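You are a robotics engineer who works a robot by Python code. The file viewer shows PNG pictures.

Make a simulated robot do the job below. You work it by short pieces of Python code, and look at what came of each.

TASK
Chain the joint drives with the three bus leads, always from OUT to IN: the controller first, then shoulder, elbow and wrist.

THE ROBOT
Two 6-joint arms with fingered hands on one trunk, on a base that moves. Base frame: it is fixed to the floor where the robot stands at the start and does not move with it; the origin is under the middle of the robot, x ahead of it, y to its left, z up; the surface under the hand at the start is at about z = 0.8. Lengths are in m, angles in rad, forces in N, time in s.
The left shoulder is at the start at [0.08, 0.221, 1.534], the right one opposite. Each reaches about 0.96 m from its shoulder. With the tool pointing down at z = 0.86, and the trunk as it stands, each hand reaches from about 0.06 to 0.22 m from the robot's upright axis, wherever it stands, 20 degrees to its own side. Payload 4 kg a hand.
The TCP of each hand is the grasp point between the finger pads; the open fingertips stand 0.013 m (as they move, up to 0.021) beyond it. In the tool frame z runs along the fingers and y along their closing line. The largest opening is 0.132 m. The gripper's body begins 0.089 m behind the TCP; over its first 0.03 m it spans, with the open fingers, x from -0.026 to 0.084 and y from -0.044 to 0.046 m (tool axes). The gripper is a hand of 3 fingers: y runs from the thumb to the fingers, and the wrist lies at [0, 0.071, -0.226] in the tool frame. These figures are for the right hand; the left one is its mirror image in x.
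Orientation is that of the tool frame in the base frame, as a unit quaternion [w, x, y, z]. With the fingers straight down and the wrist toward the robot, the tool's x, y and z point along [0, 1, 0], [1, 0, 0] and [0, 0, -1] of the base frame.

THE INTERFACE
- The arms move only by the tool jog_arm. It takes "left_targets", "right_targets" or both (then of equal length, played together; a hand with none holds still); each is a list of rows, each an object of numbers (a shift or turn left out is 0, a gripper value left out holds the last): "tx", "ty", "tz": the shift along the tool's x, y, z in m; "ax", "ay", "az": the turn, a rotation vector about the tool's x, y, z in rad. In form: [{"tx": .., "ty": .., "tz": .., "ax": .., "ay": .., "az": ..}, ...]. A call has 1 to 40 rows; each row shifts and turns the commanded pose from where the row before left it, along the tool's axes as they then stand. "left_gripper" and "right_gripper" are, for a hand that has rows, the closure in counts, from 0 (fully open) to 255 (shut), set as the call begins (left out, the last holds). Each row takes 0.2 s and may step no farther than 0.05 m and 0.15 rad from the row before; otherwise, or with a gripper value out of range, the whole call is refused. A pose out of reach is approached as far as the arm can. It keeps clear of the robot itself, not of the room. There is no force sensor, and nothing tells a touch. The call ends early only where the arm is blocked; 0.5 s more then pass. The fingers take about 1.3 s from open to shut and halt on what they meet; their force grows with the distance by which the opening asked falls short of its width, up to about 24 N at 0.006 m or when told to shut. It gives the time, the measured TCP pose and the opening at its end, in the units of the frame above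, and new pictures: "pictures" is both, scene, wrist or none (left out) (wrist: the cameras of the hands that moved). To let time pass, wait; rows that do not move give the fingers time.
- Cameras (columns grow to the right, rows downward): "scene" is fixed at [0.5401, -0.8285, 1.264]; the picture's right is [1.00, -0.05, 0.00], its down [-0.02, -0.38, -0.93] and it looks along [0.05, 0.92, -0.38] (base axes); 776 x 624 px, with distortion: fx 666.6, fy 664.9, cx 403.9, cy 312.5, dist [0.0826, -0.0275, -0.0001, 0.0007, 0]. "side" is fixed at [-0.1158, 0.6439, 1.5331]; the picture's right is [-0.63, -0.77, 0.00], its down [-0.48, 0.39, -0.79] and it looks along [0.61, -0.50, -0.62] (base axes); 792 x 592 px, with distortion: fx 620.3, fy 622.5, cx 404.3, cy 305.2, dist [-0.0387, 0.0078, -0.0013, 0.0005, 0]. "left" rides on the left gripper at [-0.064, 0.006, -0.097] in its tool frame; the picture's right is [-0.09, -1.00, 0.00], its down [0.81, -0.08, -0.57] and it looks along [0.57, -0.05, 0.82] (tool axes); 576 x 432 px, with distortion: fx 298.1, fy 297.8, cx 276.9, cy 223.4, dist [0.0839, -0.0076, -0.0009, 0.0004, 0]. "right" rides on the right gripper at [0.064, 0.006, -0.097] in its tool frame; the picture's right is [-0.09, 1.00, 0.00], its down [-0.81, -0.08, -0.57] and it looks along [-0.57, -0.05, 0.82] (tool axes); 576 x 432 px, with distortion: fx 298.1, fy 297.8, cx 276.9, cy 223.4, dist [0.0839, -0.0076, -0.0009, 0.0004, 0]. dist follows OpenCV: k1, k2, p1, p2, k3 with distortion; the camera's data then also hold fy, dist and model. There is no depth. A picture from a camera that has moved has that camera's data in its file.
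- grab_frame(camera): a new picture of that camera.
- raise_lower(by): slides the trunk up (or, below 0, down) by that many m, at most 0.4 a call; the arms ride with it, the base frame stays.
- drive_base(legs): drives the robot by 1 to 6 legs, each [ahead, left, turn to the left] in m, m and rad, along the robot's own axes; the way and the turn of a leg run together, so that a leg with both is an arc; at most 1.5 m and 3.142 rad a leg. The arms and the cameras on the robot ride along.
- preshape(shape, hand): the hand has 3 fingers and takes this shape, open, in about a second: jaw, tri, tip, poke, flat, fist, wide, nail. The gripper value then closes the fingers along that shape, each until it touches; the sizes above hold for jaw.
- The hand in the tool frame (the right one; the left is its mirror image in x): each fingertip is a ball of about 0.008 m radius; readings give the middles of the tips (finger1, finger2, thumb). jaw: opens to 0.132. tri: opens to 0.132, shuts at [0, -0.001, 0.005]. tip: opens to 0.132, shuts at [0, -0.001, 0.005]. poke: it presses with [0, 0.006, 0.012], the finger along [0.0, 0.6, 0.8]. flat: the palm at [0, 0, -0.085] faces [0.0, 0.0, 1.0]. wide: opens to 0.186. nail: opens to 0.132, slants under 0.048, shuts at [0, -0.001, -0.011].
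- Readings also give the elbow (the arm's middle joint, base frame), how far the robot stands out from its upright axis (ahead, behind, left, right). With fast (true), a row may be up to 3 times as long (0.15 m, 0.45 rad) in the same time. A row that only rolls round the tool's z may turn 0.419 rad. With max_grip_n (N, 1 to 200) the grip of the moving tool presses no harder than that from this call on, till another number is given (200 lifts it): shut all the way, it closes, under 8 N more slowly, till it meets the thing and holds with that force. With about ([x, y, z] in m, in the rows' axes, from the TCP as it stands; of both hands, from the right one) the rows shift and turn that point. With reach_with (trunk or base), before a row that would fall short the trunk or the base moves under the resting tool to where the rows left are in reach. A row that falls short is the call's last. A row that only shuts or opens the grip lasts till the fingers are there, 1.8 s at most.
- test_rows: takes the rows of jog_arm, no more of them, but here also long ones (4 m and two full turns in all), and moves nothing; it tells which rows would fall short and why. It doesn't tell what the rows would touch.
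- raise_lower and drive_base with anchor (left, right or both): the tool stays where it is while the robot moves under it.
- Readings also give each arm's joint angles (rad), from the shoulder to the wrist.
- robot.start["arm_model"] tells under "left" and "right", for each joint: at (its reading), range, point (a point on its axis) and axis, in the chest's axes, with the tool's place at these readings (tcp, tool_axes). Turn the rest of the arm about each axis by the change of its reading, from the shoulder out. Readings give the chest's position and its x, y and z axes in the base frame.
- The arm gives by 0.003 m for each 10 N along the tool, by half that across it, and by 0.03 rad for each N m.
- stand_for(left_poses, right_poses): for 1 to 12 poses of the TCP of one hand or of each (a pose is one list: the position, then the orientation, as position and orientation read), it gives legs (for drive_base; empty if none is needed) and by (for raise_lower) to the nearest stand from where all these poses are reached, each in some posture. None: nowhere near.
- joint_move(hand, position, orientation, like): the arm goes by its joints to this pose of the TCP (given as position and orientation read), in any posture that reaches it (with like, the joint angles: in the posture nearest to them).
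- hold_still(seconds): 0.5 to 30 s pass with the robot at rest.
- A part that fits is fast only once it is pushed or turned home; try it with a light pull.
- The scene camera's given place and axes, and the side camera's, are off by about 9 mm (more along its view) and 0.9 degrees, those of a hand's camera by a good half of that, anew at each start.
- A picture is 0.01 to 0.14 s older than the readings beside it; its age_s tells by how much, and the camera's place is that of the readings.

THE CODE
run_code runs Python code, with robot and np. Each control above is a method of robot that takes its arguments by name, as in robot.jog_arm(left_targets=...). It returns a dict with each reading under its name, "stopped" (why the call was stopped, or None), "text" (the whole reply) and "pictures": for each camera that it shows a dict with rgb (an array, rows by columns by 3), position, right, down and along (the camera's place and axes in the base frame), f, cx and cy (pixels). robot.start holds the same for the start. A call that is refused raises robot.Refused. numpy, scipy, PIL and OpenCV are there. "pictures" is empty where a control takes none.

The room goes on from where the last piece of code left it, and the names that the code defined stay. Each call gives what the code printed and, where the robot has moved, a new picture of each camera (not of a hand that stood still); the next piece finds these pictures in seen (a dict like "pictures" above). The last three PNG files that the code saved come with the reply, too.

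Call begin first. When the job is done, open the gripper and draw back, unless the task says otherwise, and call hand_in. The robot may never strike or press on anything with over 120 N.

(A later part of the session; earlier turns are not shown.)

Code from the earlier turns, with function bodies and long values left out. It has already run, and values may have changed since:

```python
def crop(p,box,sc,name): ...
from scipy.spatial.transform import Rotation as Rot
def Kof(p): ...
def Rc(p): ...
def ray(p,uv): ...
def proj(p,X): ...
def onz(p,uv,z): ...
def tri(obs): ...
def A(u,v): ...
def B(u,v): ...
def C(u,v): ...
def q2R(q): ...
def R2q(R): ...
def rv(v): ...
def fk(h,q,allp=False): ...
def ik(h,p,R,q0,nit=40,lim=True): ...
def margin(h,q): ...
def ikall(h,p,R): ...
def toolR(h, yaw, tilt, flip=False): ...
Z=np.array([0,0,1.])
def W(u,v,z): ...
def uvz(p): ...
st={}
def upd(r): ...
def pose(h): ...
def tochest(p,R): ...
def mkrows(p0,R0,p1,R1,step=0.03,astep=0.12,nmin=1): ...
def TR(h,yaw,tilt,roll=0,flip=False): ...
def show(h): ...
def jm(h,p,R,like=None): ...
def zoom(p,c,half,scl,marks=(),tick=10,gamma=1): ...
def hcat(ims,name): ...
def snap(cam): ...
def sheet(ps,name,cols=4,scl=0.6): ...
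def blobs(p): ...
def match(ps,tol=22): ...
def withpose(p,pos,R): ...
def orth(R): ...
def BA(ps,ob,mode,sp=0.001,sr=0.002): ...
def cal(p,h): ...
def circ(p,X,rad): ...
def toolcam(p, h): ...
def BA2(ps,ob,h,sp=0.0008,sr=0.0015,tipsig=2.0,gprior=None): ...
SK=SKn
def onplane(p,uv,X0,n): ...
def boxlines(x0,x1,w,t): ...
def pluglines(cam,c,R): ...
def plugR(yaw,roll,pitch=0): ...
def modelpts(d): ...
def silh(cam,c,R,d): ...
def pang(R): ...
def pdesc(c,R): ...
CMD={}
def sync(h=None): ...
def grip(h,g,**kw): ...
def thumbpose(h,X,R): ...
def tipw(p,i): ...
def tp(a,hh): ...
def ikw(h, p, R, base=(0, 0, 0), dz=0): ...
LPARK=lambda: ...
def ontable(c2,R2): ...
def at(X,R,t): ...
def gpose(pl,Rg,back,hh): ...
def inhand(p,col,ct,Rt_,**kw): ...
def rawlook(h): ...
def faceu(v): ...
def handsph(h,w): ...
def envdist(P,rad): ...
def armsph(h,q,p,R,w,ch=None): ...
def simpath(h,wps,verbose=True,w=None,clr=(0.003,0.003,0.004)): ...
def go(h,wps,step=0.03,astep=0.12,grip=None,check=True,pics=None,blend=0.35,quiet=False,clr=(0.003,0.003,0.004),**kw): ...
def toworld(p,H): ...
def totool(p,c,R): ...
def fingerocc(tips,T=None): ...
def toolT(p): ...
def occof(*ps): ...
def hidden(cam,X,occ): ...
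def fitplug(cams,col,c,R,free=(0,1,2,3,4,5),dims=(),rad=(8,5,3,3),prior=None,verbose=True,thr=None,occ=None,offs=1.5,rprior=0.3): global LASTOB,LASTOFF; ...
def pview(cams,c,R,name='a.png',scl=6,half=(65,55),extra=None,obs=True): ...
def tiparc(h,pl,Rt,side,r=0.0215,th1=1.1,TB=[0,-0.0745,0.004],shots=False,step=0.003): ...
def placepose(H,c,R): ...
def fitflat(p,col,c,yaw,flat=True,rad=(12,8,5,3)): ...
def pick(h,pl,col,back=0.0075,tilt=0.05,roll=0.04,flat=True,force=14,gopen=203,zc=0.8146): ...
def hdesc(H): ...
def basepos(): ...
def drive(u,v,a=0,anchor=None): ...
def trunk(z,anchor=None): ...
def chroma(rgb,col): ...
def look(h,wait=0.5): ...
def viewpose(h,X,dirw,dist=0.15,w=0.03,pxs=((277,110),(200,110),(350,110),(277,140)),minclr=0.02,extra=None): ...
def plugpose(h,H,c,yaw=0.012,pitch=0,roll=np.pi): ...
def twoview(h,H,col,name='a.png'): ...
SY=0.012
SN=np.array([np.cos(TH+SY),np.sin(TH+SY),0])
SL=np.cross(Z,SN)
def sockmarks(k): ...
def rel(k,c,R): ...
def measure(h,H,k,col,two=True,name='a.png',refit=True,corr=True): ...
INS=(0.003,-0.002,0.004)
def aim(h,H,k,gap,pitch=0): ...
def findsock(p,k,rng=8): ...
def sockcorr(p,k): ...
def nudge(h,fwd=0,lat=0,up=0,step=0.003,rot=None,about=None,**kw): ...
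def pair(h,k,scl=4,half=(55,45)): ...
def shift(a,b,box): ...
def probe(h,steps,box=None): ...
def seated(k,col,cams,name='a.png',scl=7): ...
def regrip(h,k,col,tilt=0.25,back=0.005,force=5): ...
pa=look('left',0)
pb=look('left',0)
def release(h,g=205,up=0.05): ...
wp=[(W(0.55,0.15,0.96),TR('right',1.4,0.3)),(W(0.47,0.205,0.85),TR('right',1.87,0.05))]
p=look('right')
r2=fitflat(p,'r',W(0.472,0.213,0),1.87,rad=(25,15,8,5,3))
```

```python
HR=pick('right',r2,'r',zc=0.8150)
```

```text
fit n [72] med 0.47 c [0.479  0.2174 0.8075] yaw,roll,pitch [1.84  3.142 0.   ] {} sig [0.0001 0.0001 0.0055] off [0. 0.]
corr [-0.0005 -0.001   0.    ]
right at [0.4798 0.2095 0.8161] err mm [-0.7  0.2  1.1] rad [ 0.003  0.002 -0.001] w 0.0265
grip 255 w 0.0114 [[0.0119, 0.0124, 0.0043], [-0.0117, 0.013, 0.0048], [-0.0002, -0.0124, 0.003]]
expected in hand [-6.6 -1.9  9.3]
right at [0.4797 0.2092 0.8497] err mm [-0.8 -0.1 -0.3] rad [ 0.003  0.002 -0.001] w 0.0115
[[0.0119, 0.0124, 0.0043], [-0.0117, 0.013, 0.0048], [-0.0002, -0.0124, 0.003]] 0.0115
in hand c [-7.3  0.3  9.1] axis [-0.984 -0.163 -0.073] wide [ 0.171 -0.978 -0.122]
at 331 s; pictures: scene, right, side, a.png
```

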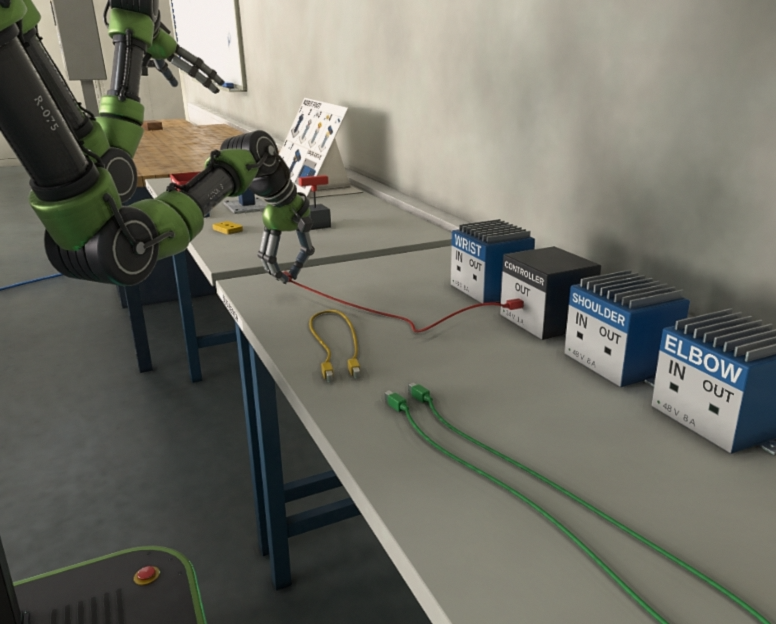

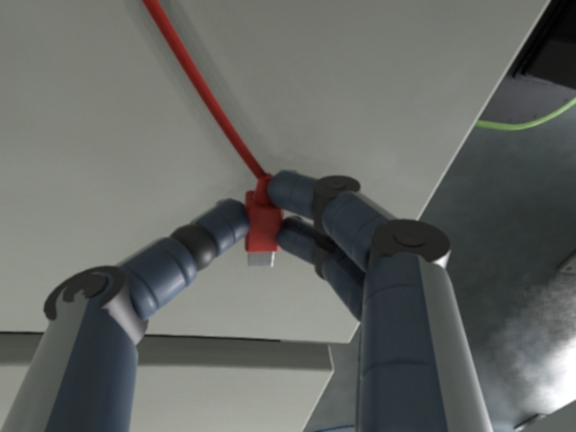

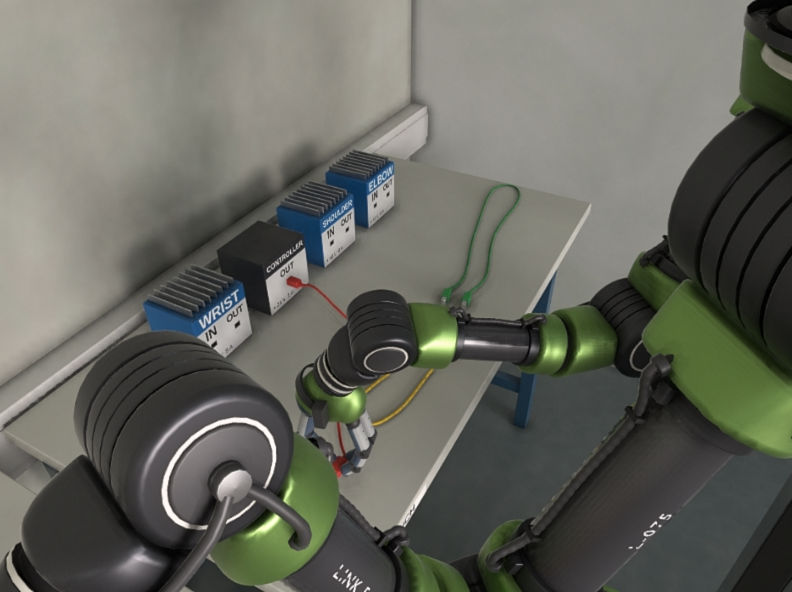

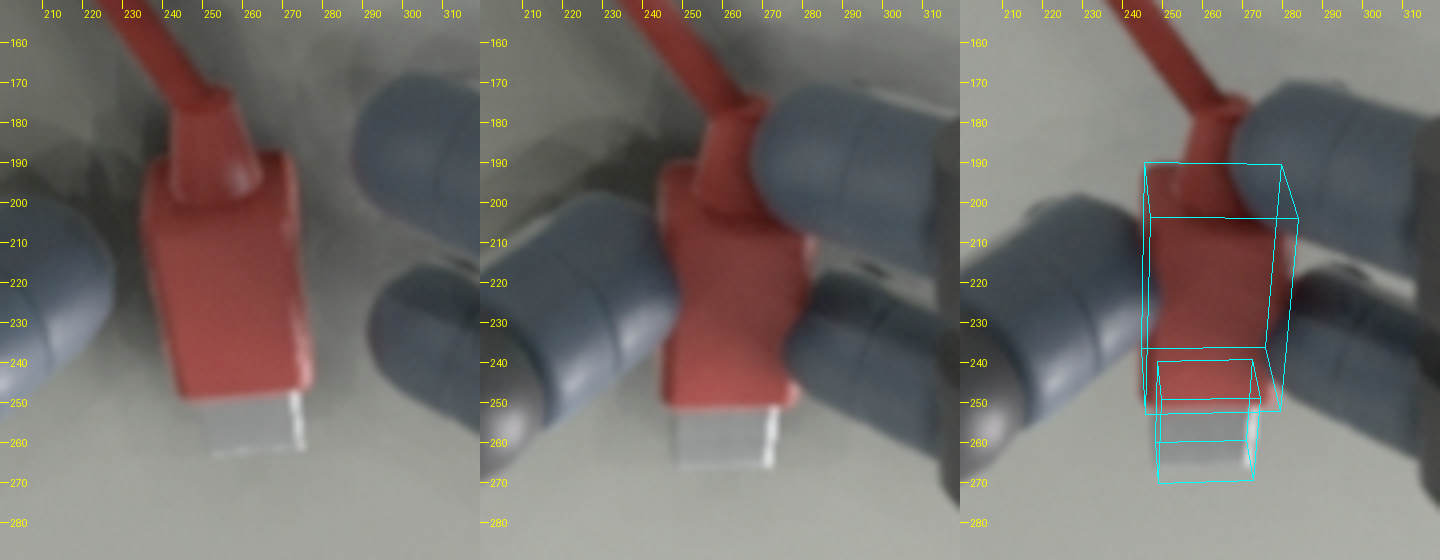

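```python
wp=[(W(0.51,0.17,0.91),TR('right',1.7,0.15)),(W(0.58,0.04,0.95),TR('right',1.0,0.25)),(W(0.63,-0.10,0.95),TR('right',0.45,0.25))]
print(simpath('right',wp));go('right',wp,step=0.018,astep=0.08)
```

```text
q [-0.63  0.26  1.76 -0.21 -1.34 -2.61] margin 0.37 err 0.0002 clear table/box/arm mm [ 44. 234. 225.] [8, 2, 17]
  q [-0.4   0.28  1.84 -0.43 -1.52 -2.2 ] margin 0.37 err 0.0002 clear table/box/arm mm [ 96. 185. 280.] [8, 2, 21]
  q [-0.17  0.36  1.73 -0.6  -1.63 -1.94] margin 0.37 err 0.0002 clear table/box/arm mm [132. 156. 354.] [8, 0, 19]
True
right at [ 0.6284 -0.1002  0.952 ] err mm [-1.6 -0.2  2. ] rad [-0.    -0.003  0.001] w 0.0115
at 336 s; pictures: scene, right, side
```

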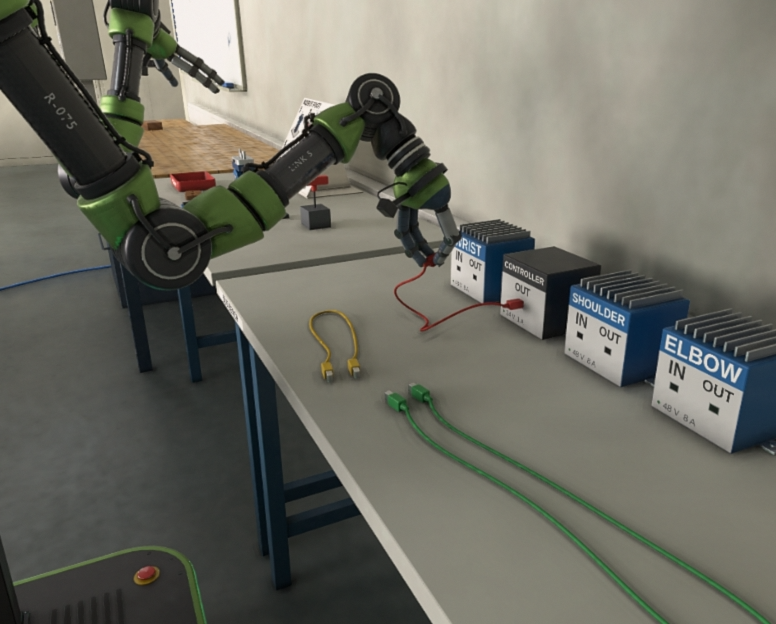

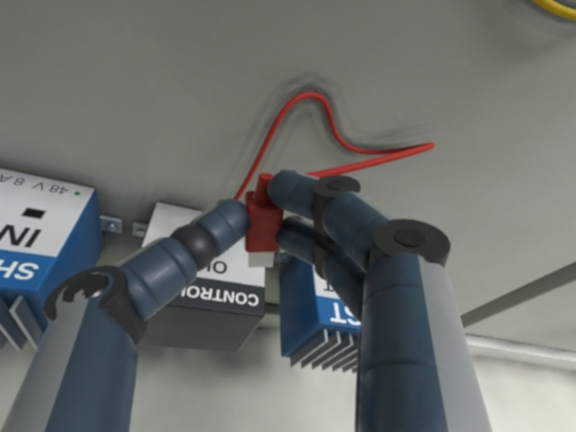

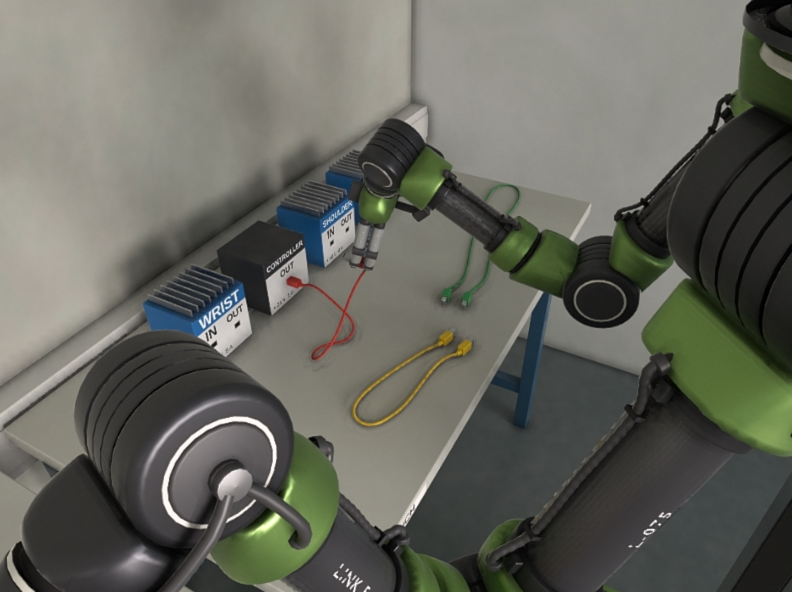

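```python
drive(0.06,-0.02);trunk(1.333)
go('right',[(W(0.69,-0.24,0.90),TR('right',0.2,0.15)),plugpose('right',HR,W(0.71,-0.25,0.852))],step=0.015)
wp=[(W(0.60,0.35,1.10),TR('left',0,0.8)),(W(0.63,0.08,1.0),TR('left',-0.9,0.65)),(W(0.68,-0.13,0.94),TR('left',-1.45,0.6)),(W(0.68,-0.155,0.875),TR('left',-1.5,0.55))]
print(simpath('left',wp));go('left',wp)
HR,pL,pR=twoview('right',HR,'r')
```

```text
base [ 0.0658 -0.0184 -0.003 ] chest z 1.3686
chest z 1.3348
right at [ 0.7035 -0.2547  0.8614] err mm [-0.1 -2.   0.1] rad [0.002 0.004 0.003] w 0.0115
  q [ 0.26  0.2   2.45 -0.51 -1.71 -1.85] margin 0.09 err 0.0003 clear table/box/arm mm [153. 281. 342.] [18, 8, 23]
  q [-0.16  0.12  2.23 -0.17 -1.45 -2.12] margin 0.09 err 0.0003 clear table/box/arm mm [155. 118. 199.] [18, 0, 8]
  q [-0.44  0.4   1.65  0.03 -1.16 -2.36] margin 0.09 err 0.0003 clear table/box/arm mm [119.  41.  76.] [4, 0, 10]
  q [-0.48  0.41  1.46 -0.   -1.01 -2.38] margin 0.09 err 0.0003 clear table/box/arm mm [54. 35. 56.] [4, 0, 1]
True
left at [ 0.6817 -0.1525  0.8741] err mm [ 1.7  2.5 -0.9] rad [0.003 0.004 0.004] w 0.1322
fit n [14, 39] med 0.28 c [ 0.7102 -0.2524  0.8524] yaw,roll,pitch [ 0.019 -3.111 -0.072] {} sig [0.0005 0.0004 0.0006 0.0195 0.0263 0.0064] off [-0.1  0.3 -0.  -0. ]
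in hand c [-7.1  0.3  8.4] axis [-0.986 -0.169 -0.003] wide [ 0.169 -0.981 -0.095]
at 349 s; pictures: scene, right, left, side, a.png
```

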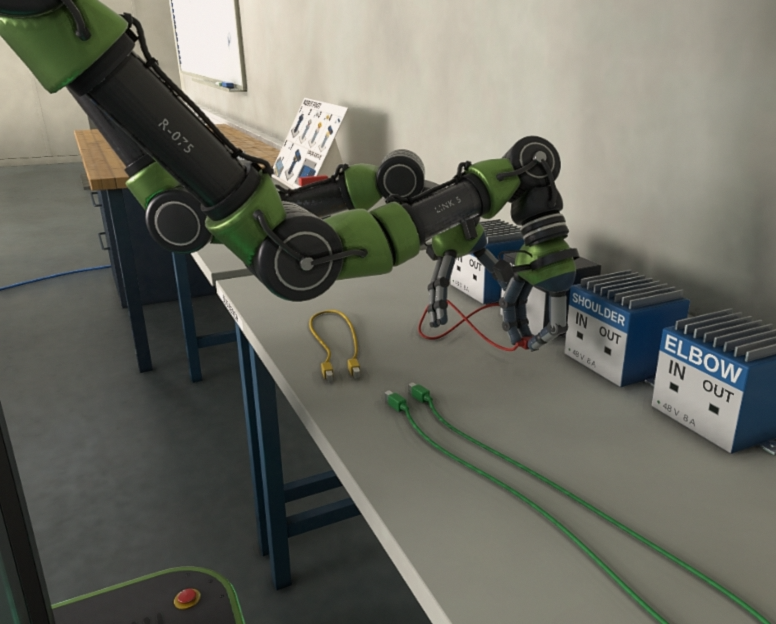

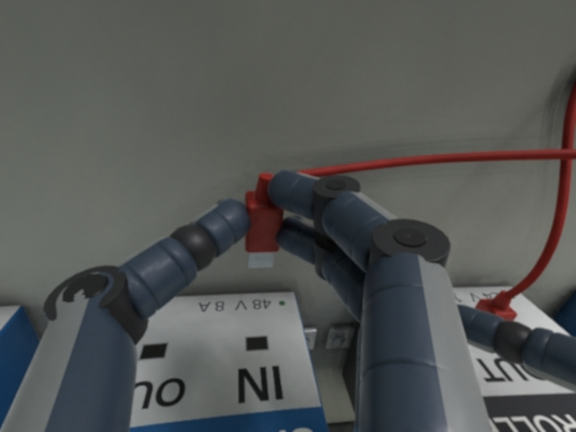

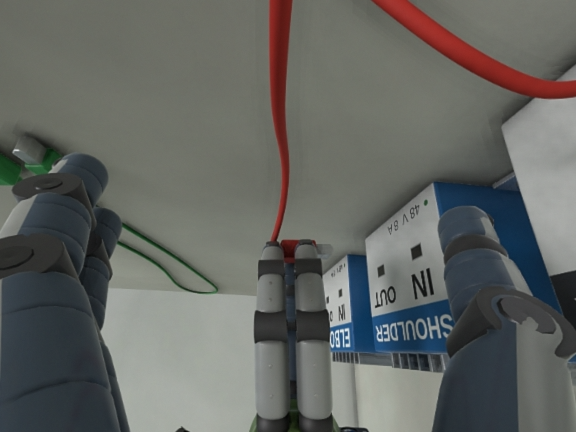

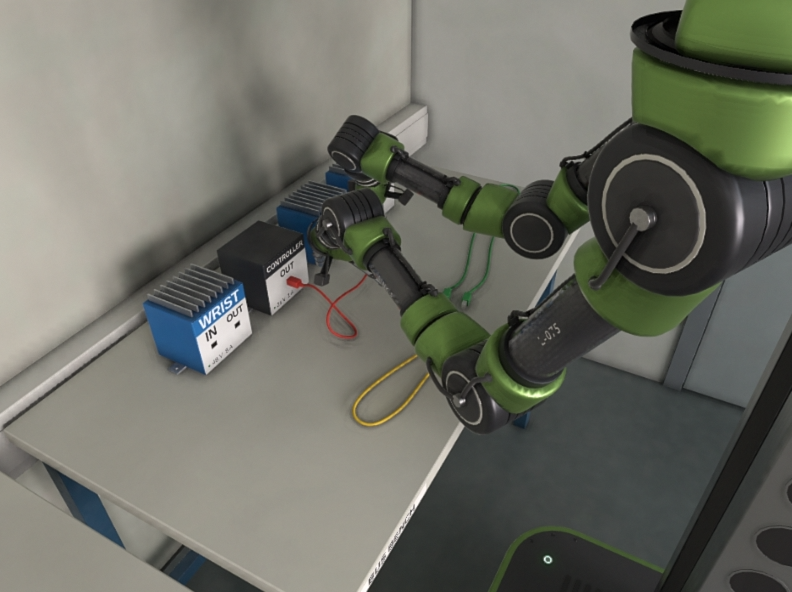

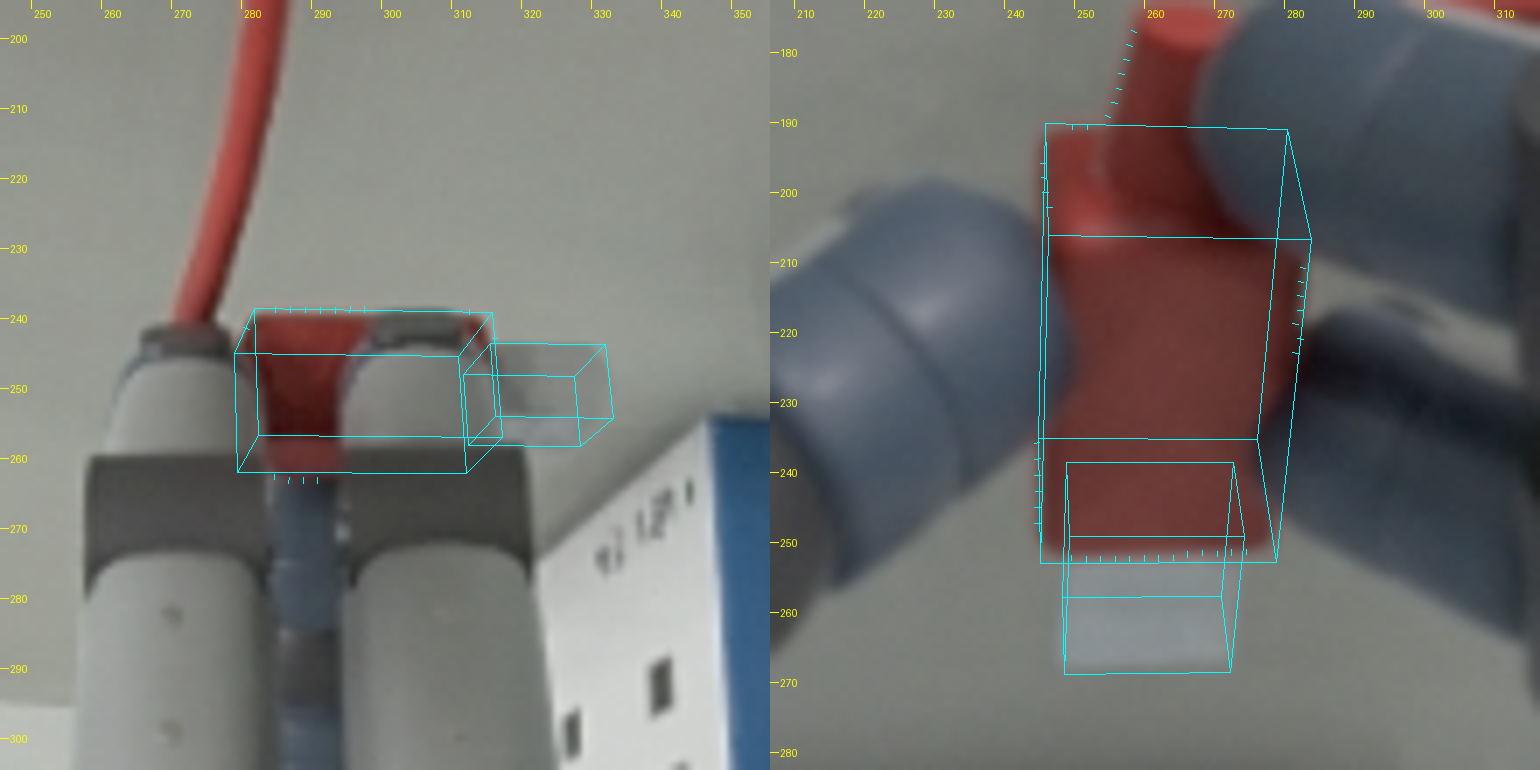

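```python
def approach(h,H,k,col,two=True):
    go(h,aim(h,H,k,0.03),step=0.015,clr=INS,quiet=True);go(h,aim(h,H,k,0.012),step=0.006,clr=INS,quiet=True)
    for i in range(3):
        d,a,H2=measure(h,H,k,col,two=two)
        if i and abs(d[1])<0.0004 and abs(d[2])<0.0005: break
        if i<2: nudge(h,-0.008-d[0],-d[1],-d[2],quiet=True)
    return d,a
d,a=approach('right',HR,'sIN','r')
```

```text
right cam shift mm [-1.2  0.8 -1.2] score 0.59
own cam: tip rel mm [-12.6   0.3  -2. ] yaw/roll/pitch [ 0.004  0.003 -0.001]
left cam shift mm [-0.8 -0.2 -0.8] score 0.63
refit: tip rel mm [-12.8   0.3  -1.5] yaw/roll/pitch [0.005 0.016 0.006] off [-0.1  0.2  0.1  0. ]
right cam shift mm [-0.7 -0.1 -0.7] score 0.55
own cam: tip rel mm [-7.9  0.1 -0. ] yaw/roll/pitch [ 0.003  0.004 -0.   ]
left cam shift mm [-0.8 -0.2 -0.8] score 0.59
refit: tip rel mm [-7.9  0.2  0.3] yaw/roll/pitch [0.007 0.016 0.005] off [ 0.   0.4  0.1 -0.1]
at 354 s; pictures: scene, right, side, a.png
```

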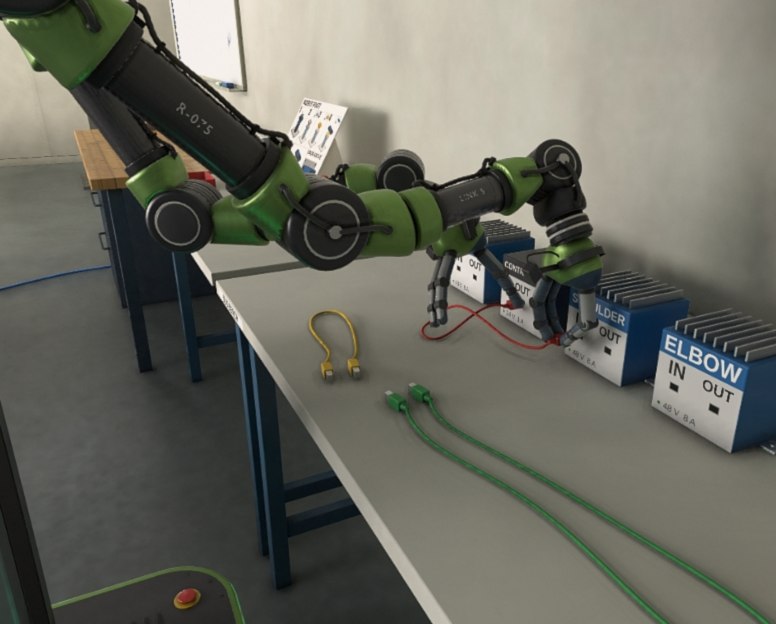

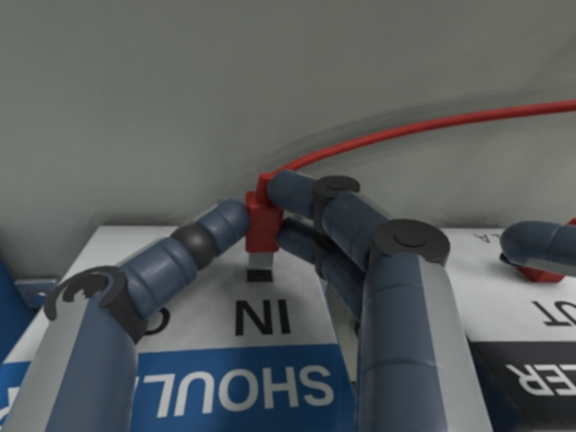

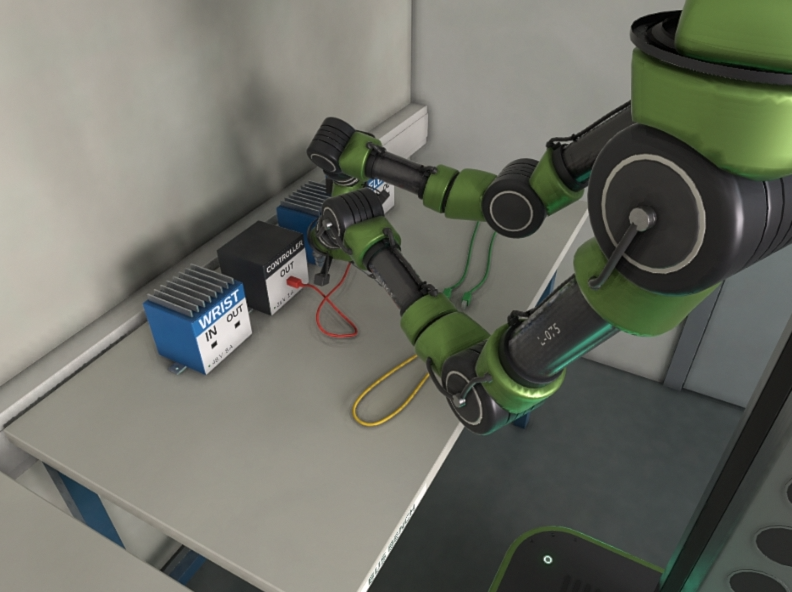

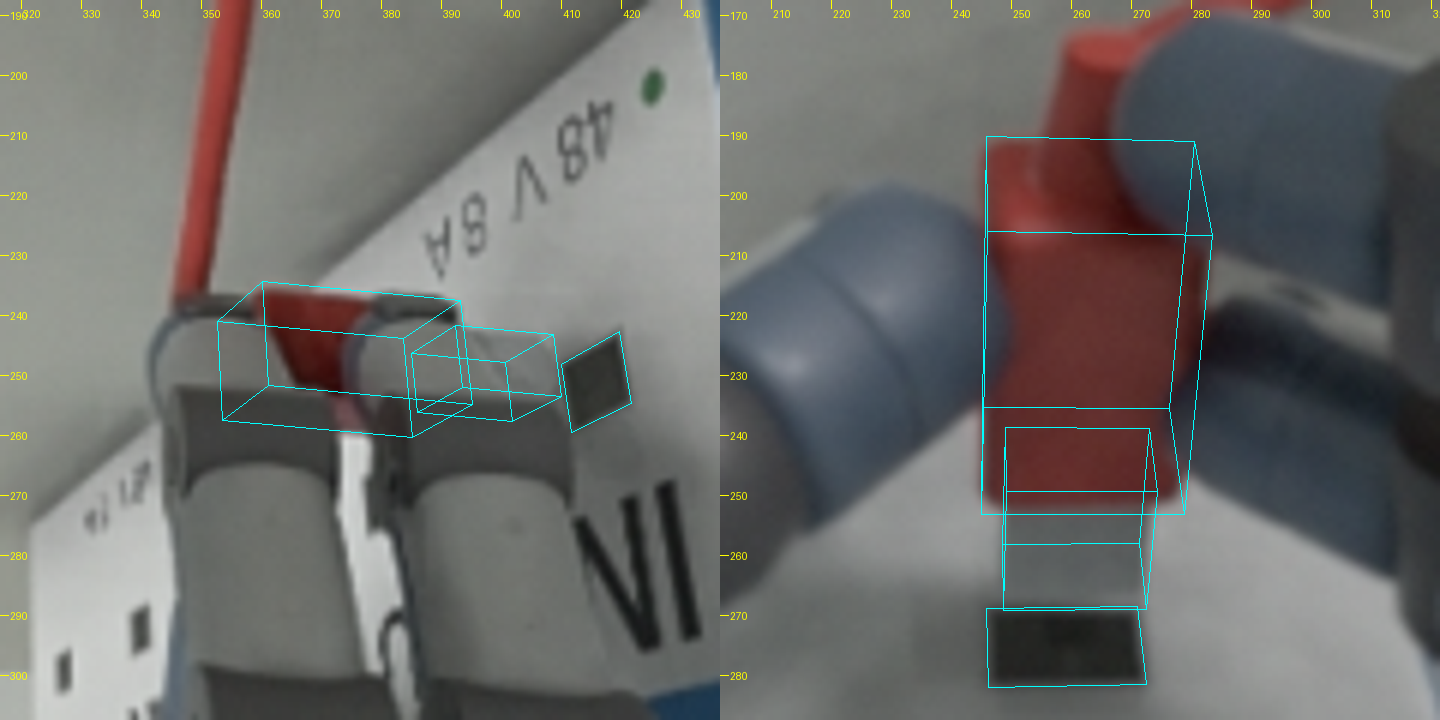

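```python
def push(h,k,steps,lat=0,up=0,maxlag=0.0065):
    ims=[];lag0=(CMD[h][0]-pose(h)[0])@SN;u0=pose(h)[0]@SN;tot=0
    for i,f in enumerate(steps):
        nudge(h,f,lat if i==0 else 0,up if i==0 else 0,step=0.002,quiet=True);tot+=f
        pm,Rm=pose(h);e=CMD[h][0]-pm;w=uvz(Rot.from_matrix(Rm@CMD[h][1].T).as_rotvec())
        print('cmd %.1f moved %.1f lag %.1f lat %.1f up %.1f'%(tot*1000,(pm@SN-u0)*1000,(e@SN-lag0)*1000,e@SL*1000,e[2]*1000),'defl',np.round(w,3),'w',st[h+'_grip_width'])
        ims.append(pair(h,k,scl=2,half=(50,45)))
        if e@SN-lag0>maxlag:break
    sheet(ims,'a.png',min(7,len(ims)),1)
push('right','sIN',[0.007,0.004,0.004,0.003,0.003,0.003,0.002],lat=-0.0003,up=-0.0001)
```

```text
cmd 7.0 moved 5.1 lag 1.9 lat 0.2 up 0.5 defl [ 0.003 -0.001  0.003] w 0.0115
cmd 11.0 moved 10.5 lag 0.5 lat 1.1 up -0.5 defl [0.003 0.001 0.005] w 0.0116
cmd 15.0 moved 14.7 lag 0.3 lat 1.5 up 0.8 defl [0.005 0.003 0.005] w 0.0115
cmd 18.0 moved 16.0 lag 2.0 lat 1.7 up 0.1 defl [0.003 0.003 0.007] w 0.0115
cmd 21.0 moved 18.1 lag 2.9 lat 1.5 up 0.7 defl [0.004 0.009 0.005] w 0.0114
cmd 24.0 moved 21.9 lag 2.1 lat 0.5 up 0.4 defl [-0.001  0.007  0.   ] w 0.0114
cmd 26.0 moved 22.3 lag 3.7 lat 1.6 up 0.2 defl [-0.001  0.007 -0.001] w 0.0114
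at 360 s; pictures: scene, right, side, a.png
```

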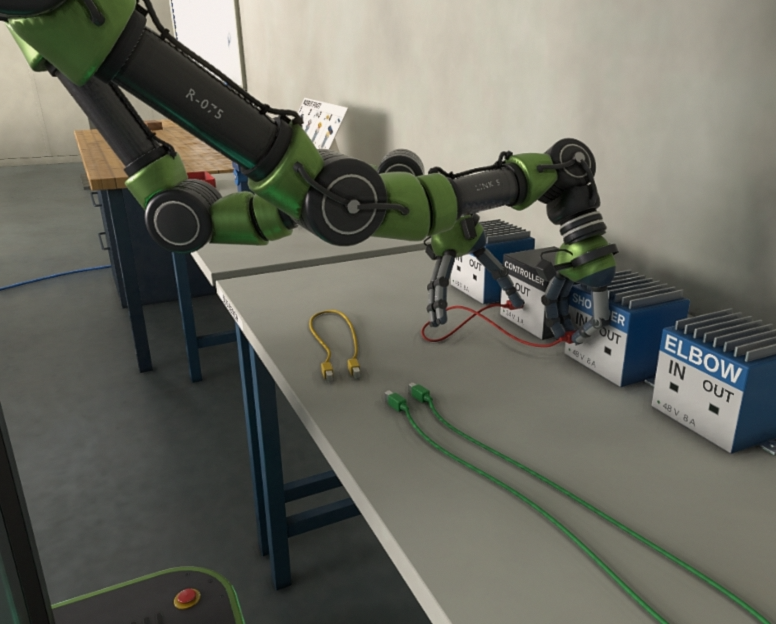

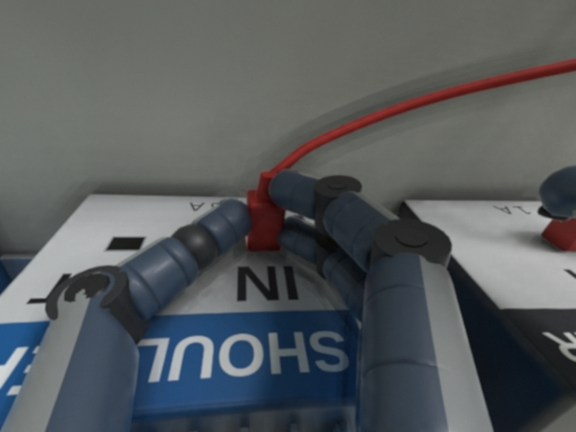

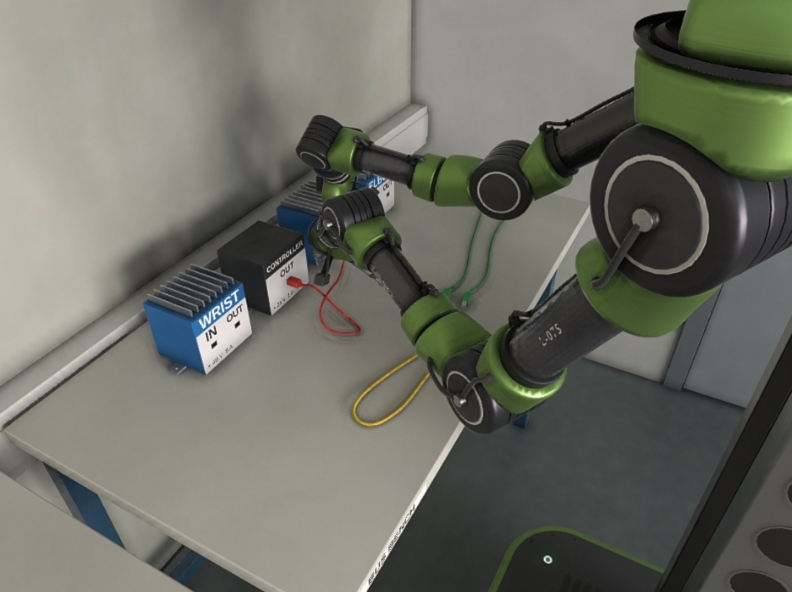

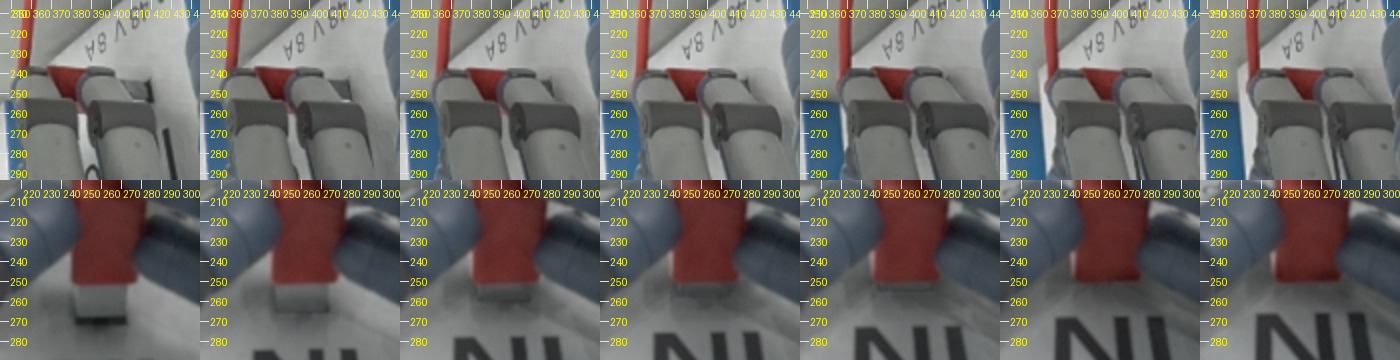

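```python
probe('right',[0.0015,-0.005,-0.002,-0.001,0.003],box=(230,262,305,305))
release('right',g=212)
pR=look('right');pL=look('left',0)
seated('sIN','r',[pL,pR],'b.png')
```

```text
step 1.5  u 0.7831 lag 5.3 pitchdefl 0.009 panel px [ 0.   -0.75] plug px [ 0.  -0.5] w 0.0114
step -5.0  u 0.7827 lag 0.7 pitchdefl 0.005 panel px [-0.25 -0.25] plug px [-0.25  0.  ] w 0.0114
step -2.0  u 0.7832 lag -1.8 pitchdefl 0.001 panel px [-0.5  0. ] plug px [-0.5  0. ] w 0.0113
step -1.0  u 0.7829 lag -2.4 pitchdefl -0.001 panel px [-0.75  0.75] plug px [-0.5  1. ] w 0.0113
step 3.0  u 0.7832 lag 0.2 pitchdefl 0.001 panel px [-0.5   0.25] plug px [-0.5   0.25] w 0.0114
grip 212 w 0.0244 [[0.0114, 0.0206, 0.0053], [-0.0119, 0.02, 0.0046], [0.0001, -0.0232, 0.0037]]
right at [ 0.7634 -0.254   0.9032] err mm [ 0.2 -1.4 -1.1] rad [ 0.001 -0.001 -0.002] w 0.0219
sIN tip rel mm [14.2 -0.4 -1.2] ang [ 0.001  0.008 -0.004]
at 368 s; pictures: scene, right, side, a.png, b.png
```

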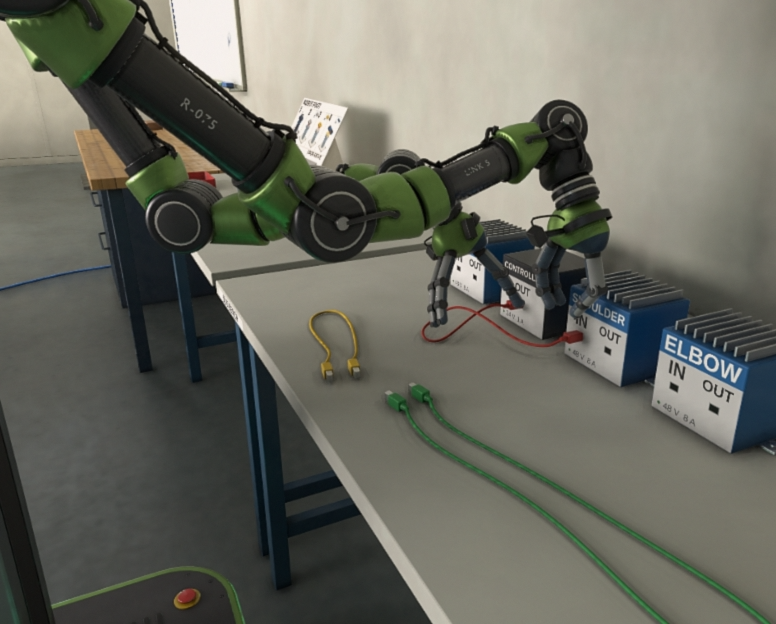

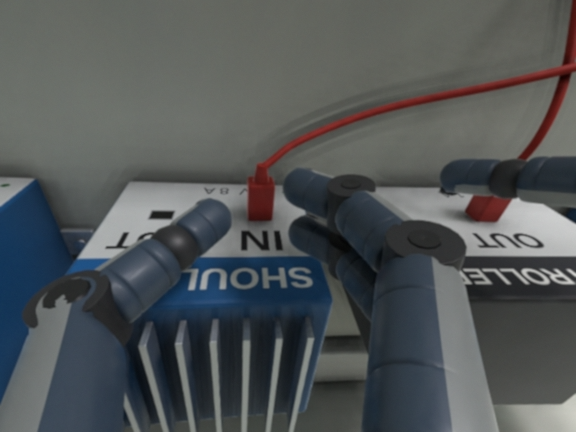

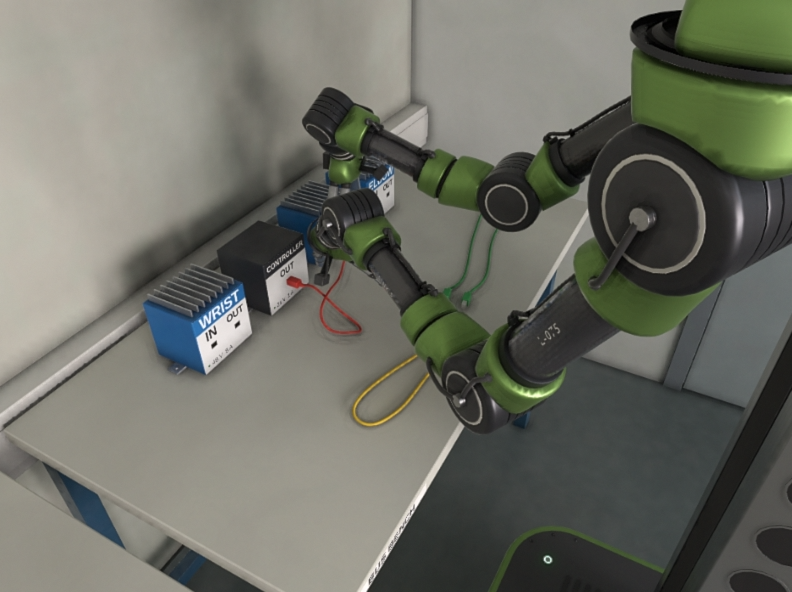

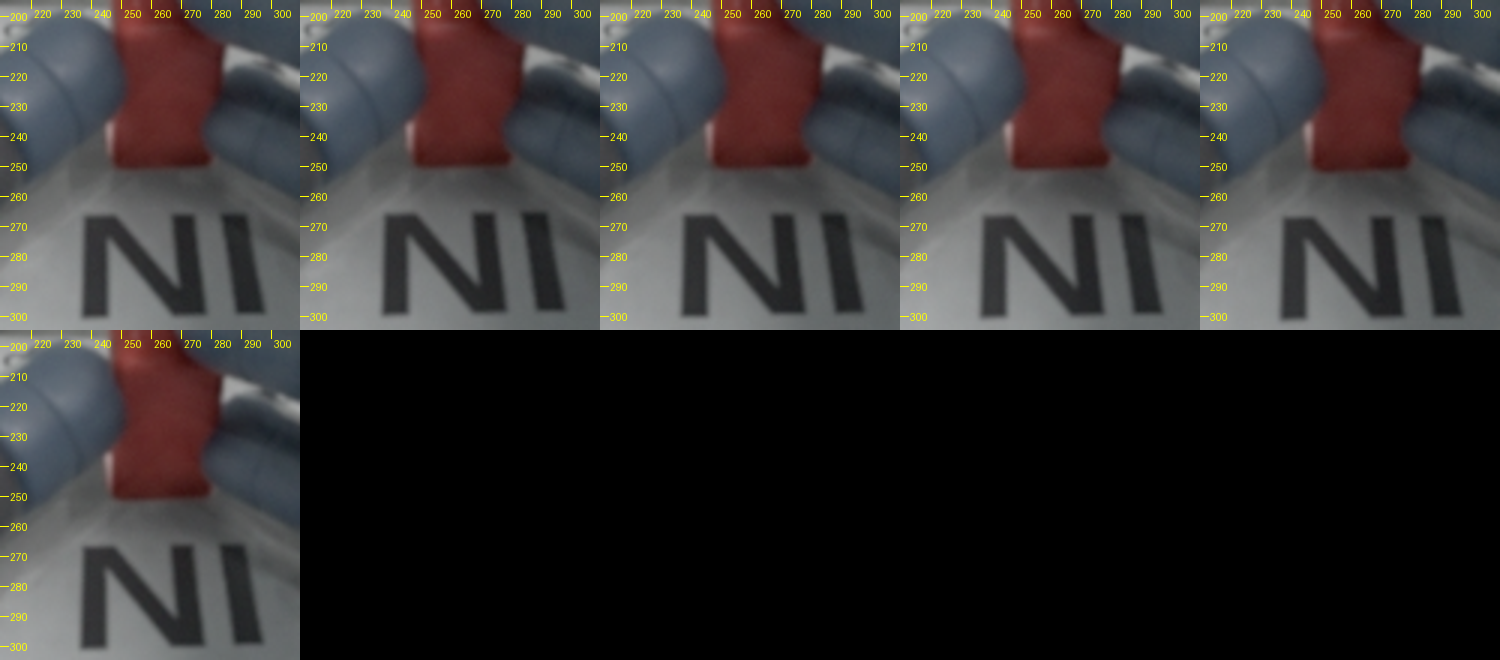

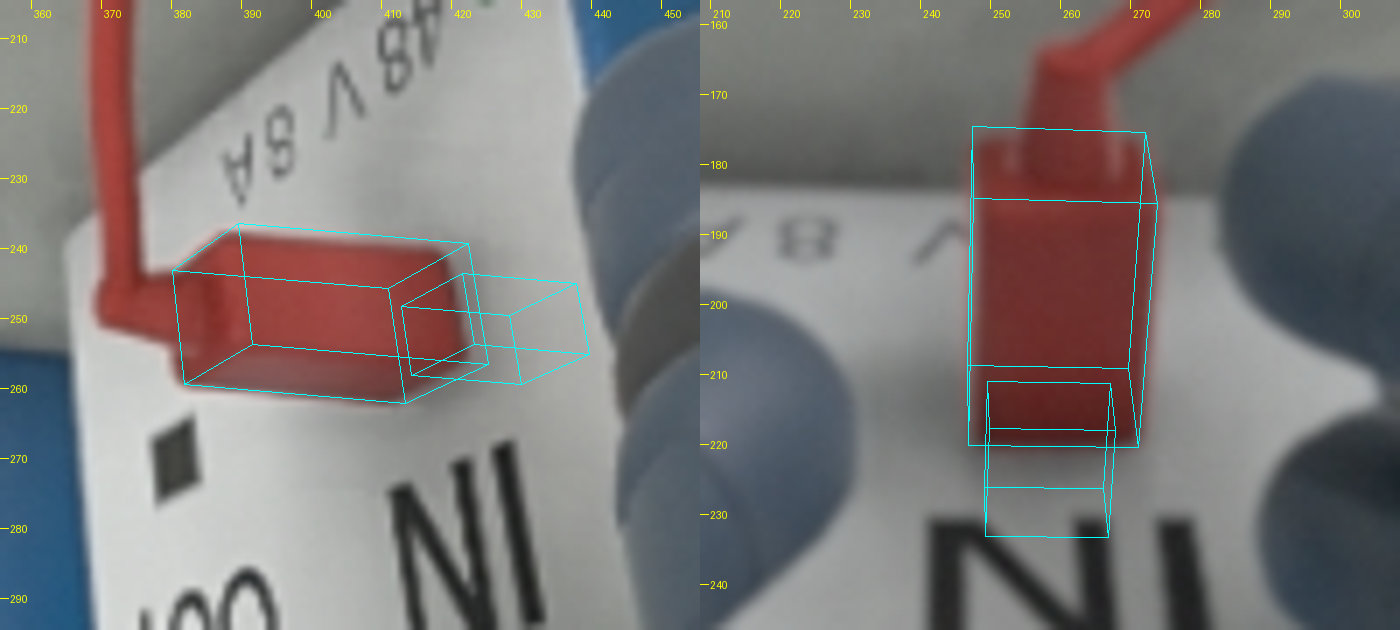

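```python
go('left',[(W(0.67,-0.13,0.97),TR('left',-1.45,0.6)),(W(0.62,-0.05,0.98),TR('left',-1.2,0.5))])
go('right',[(W(0.70,-0.30,0.98),TR('right',0.1,0.4)),(W(0.64,-0.42,1.08),TR('right',0,0.75)),(W(0.50,-0.62,1.12),TR('right',-0.5,0.8))],grip=0)
trunk(1.37);drive(0.0,-0.03)
wp=[(W(0.50,-0.13,0.95),TR('left',-1.3,0.3)),(W(0.47,-0.14,0.87),TR('left',-1.4,0.1))]
print(simpath('left',wp));go('left',wp);p=look('left')
y1=fitflat(p,'y',W(0.478,-0.128,0),-1.5,False,rad=(25,15,8,5,3));y2=fitflat(p,'y',W(0.438,-0.124,0),-1.5,False,rad=(25,15,8,5,3))
zoom(p,(288,150),(200,150),3,marks=pluglines(p,*y1)+pluglines(p,*y2),tick=50).save('a.png')
```

```text
left at [ 0.6207 -0.0481  0.9793] err mm [ 0.7  1.9 -0.7] rad [-0.001 -0.002  0.005] w 0.1322
right at [ 0.5009 -0.6199  1.1188] err mm [ 0.9  0.1 -1.2] rad [-0.001 -0.003  0.002] w 0.131
chest z 1.3674
base [-0.0024 -0.0332 -0.009 ] chest z 1.3661
  q [-0.68  0.24  1.91 -0.4  -1.5  -2.19] margin 0.51 err 0.0002 clear table/box/arm mm [131. 189. 248.] [4, 0, 8]
  q [-0.78  0.21  1.72 -0.5  -1.44 -2.21] margin 0.51 err 0.0002 clear table/box/arm mm [ 54. 222. 202.] [4, 0, 17]
True
left at [ 0.4685 -0.1414  0.8714] err mm [-1.5 -1.4  1.4] rad [ 0.001  0.001 -0.001] w 0.1322
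fit n [73] med 0.15 c [ 0.4809 -0.1331  0.8085] yaw,roll,pitch [-1.748  1.571  0.   ] {} sig [0.0001 0.0001 0.0046] off [0. 0.]
fit n [79] med 0.39 c [ 0.4418 -0.1263  0.8085] yaw,roll,pitch [-1.743  1.571  0.   ] {} sig [0.0001 0.0001 0.0048] off [0. 0.]
at 380 s; pictures: scene, right, left, side, a.png
```

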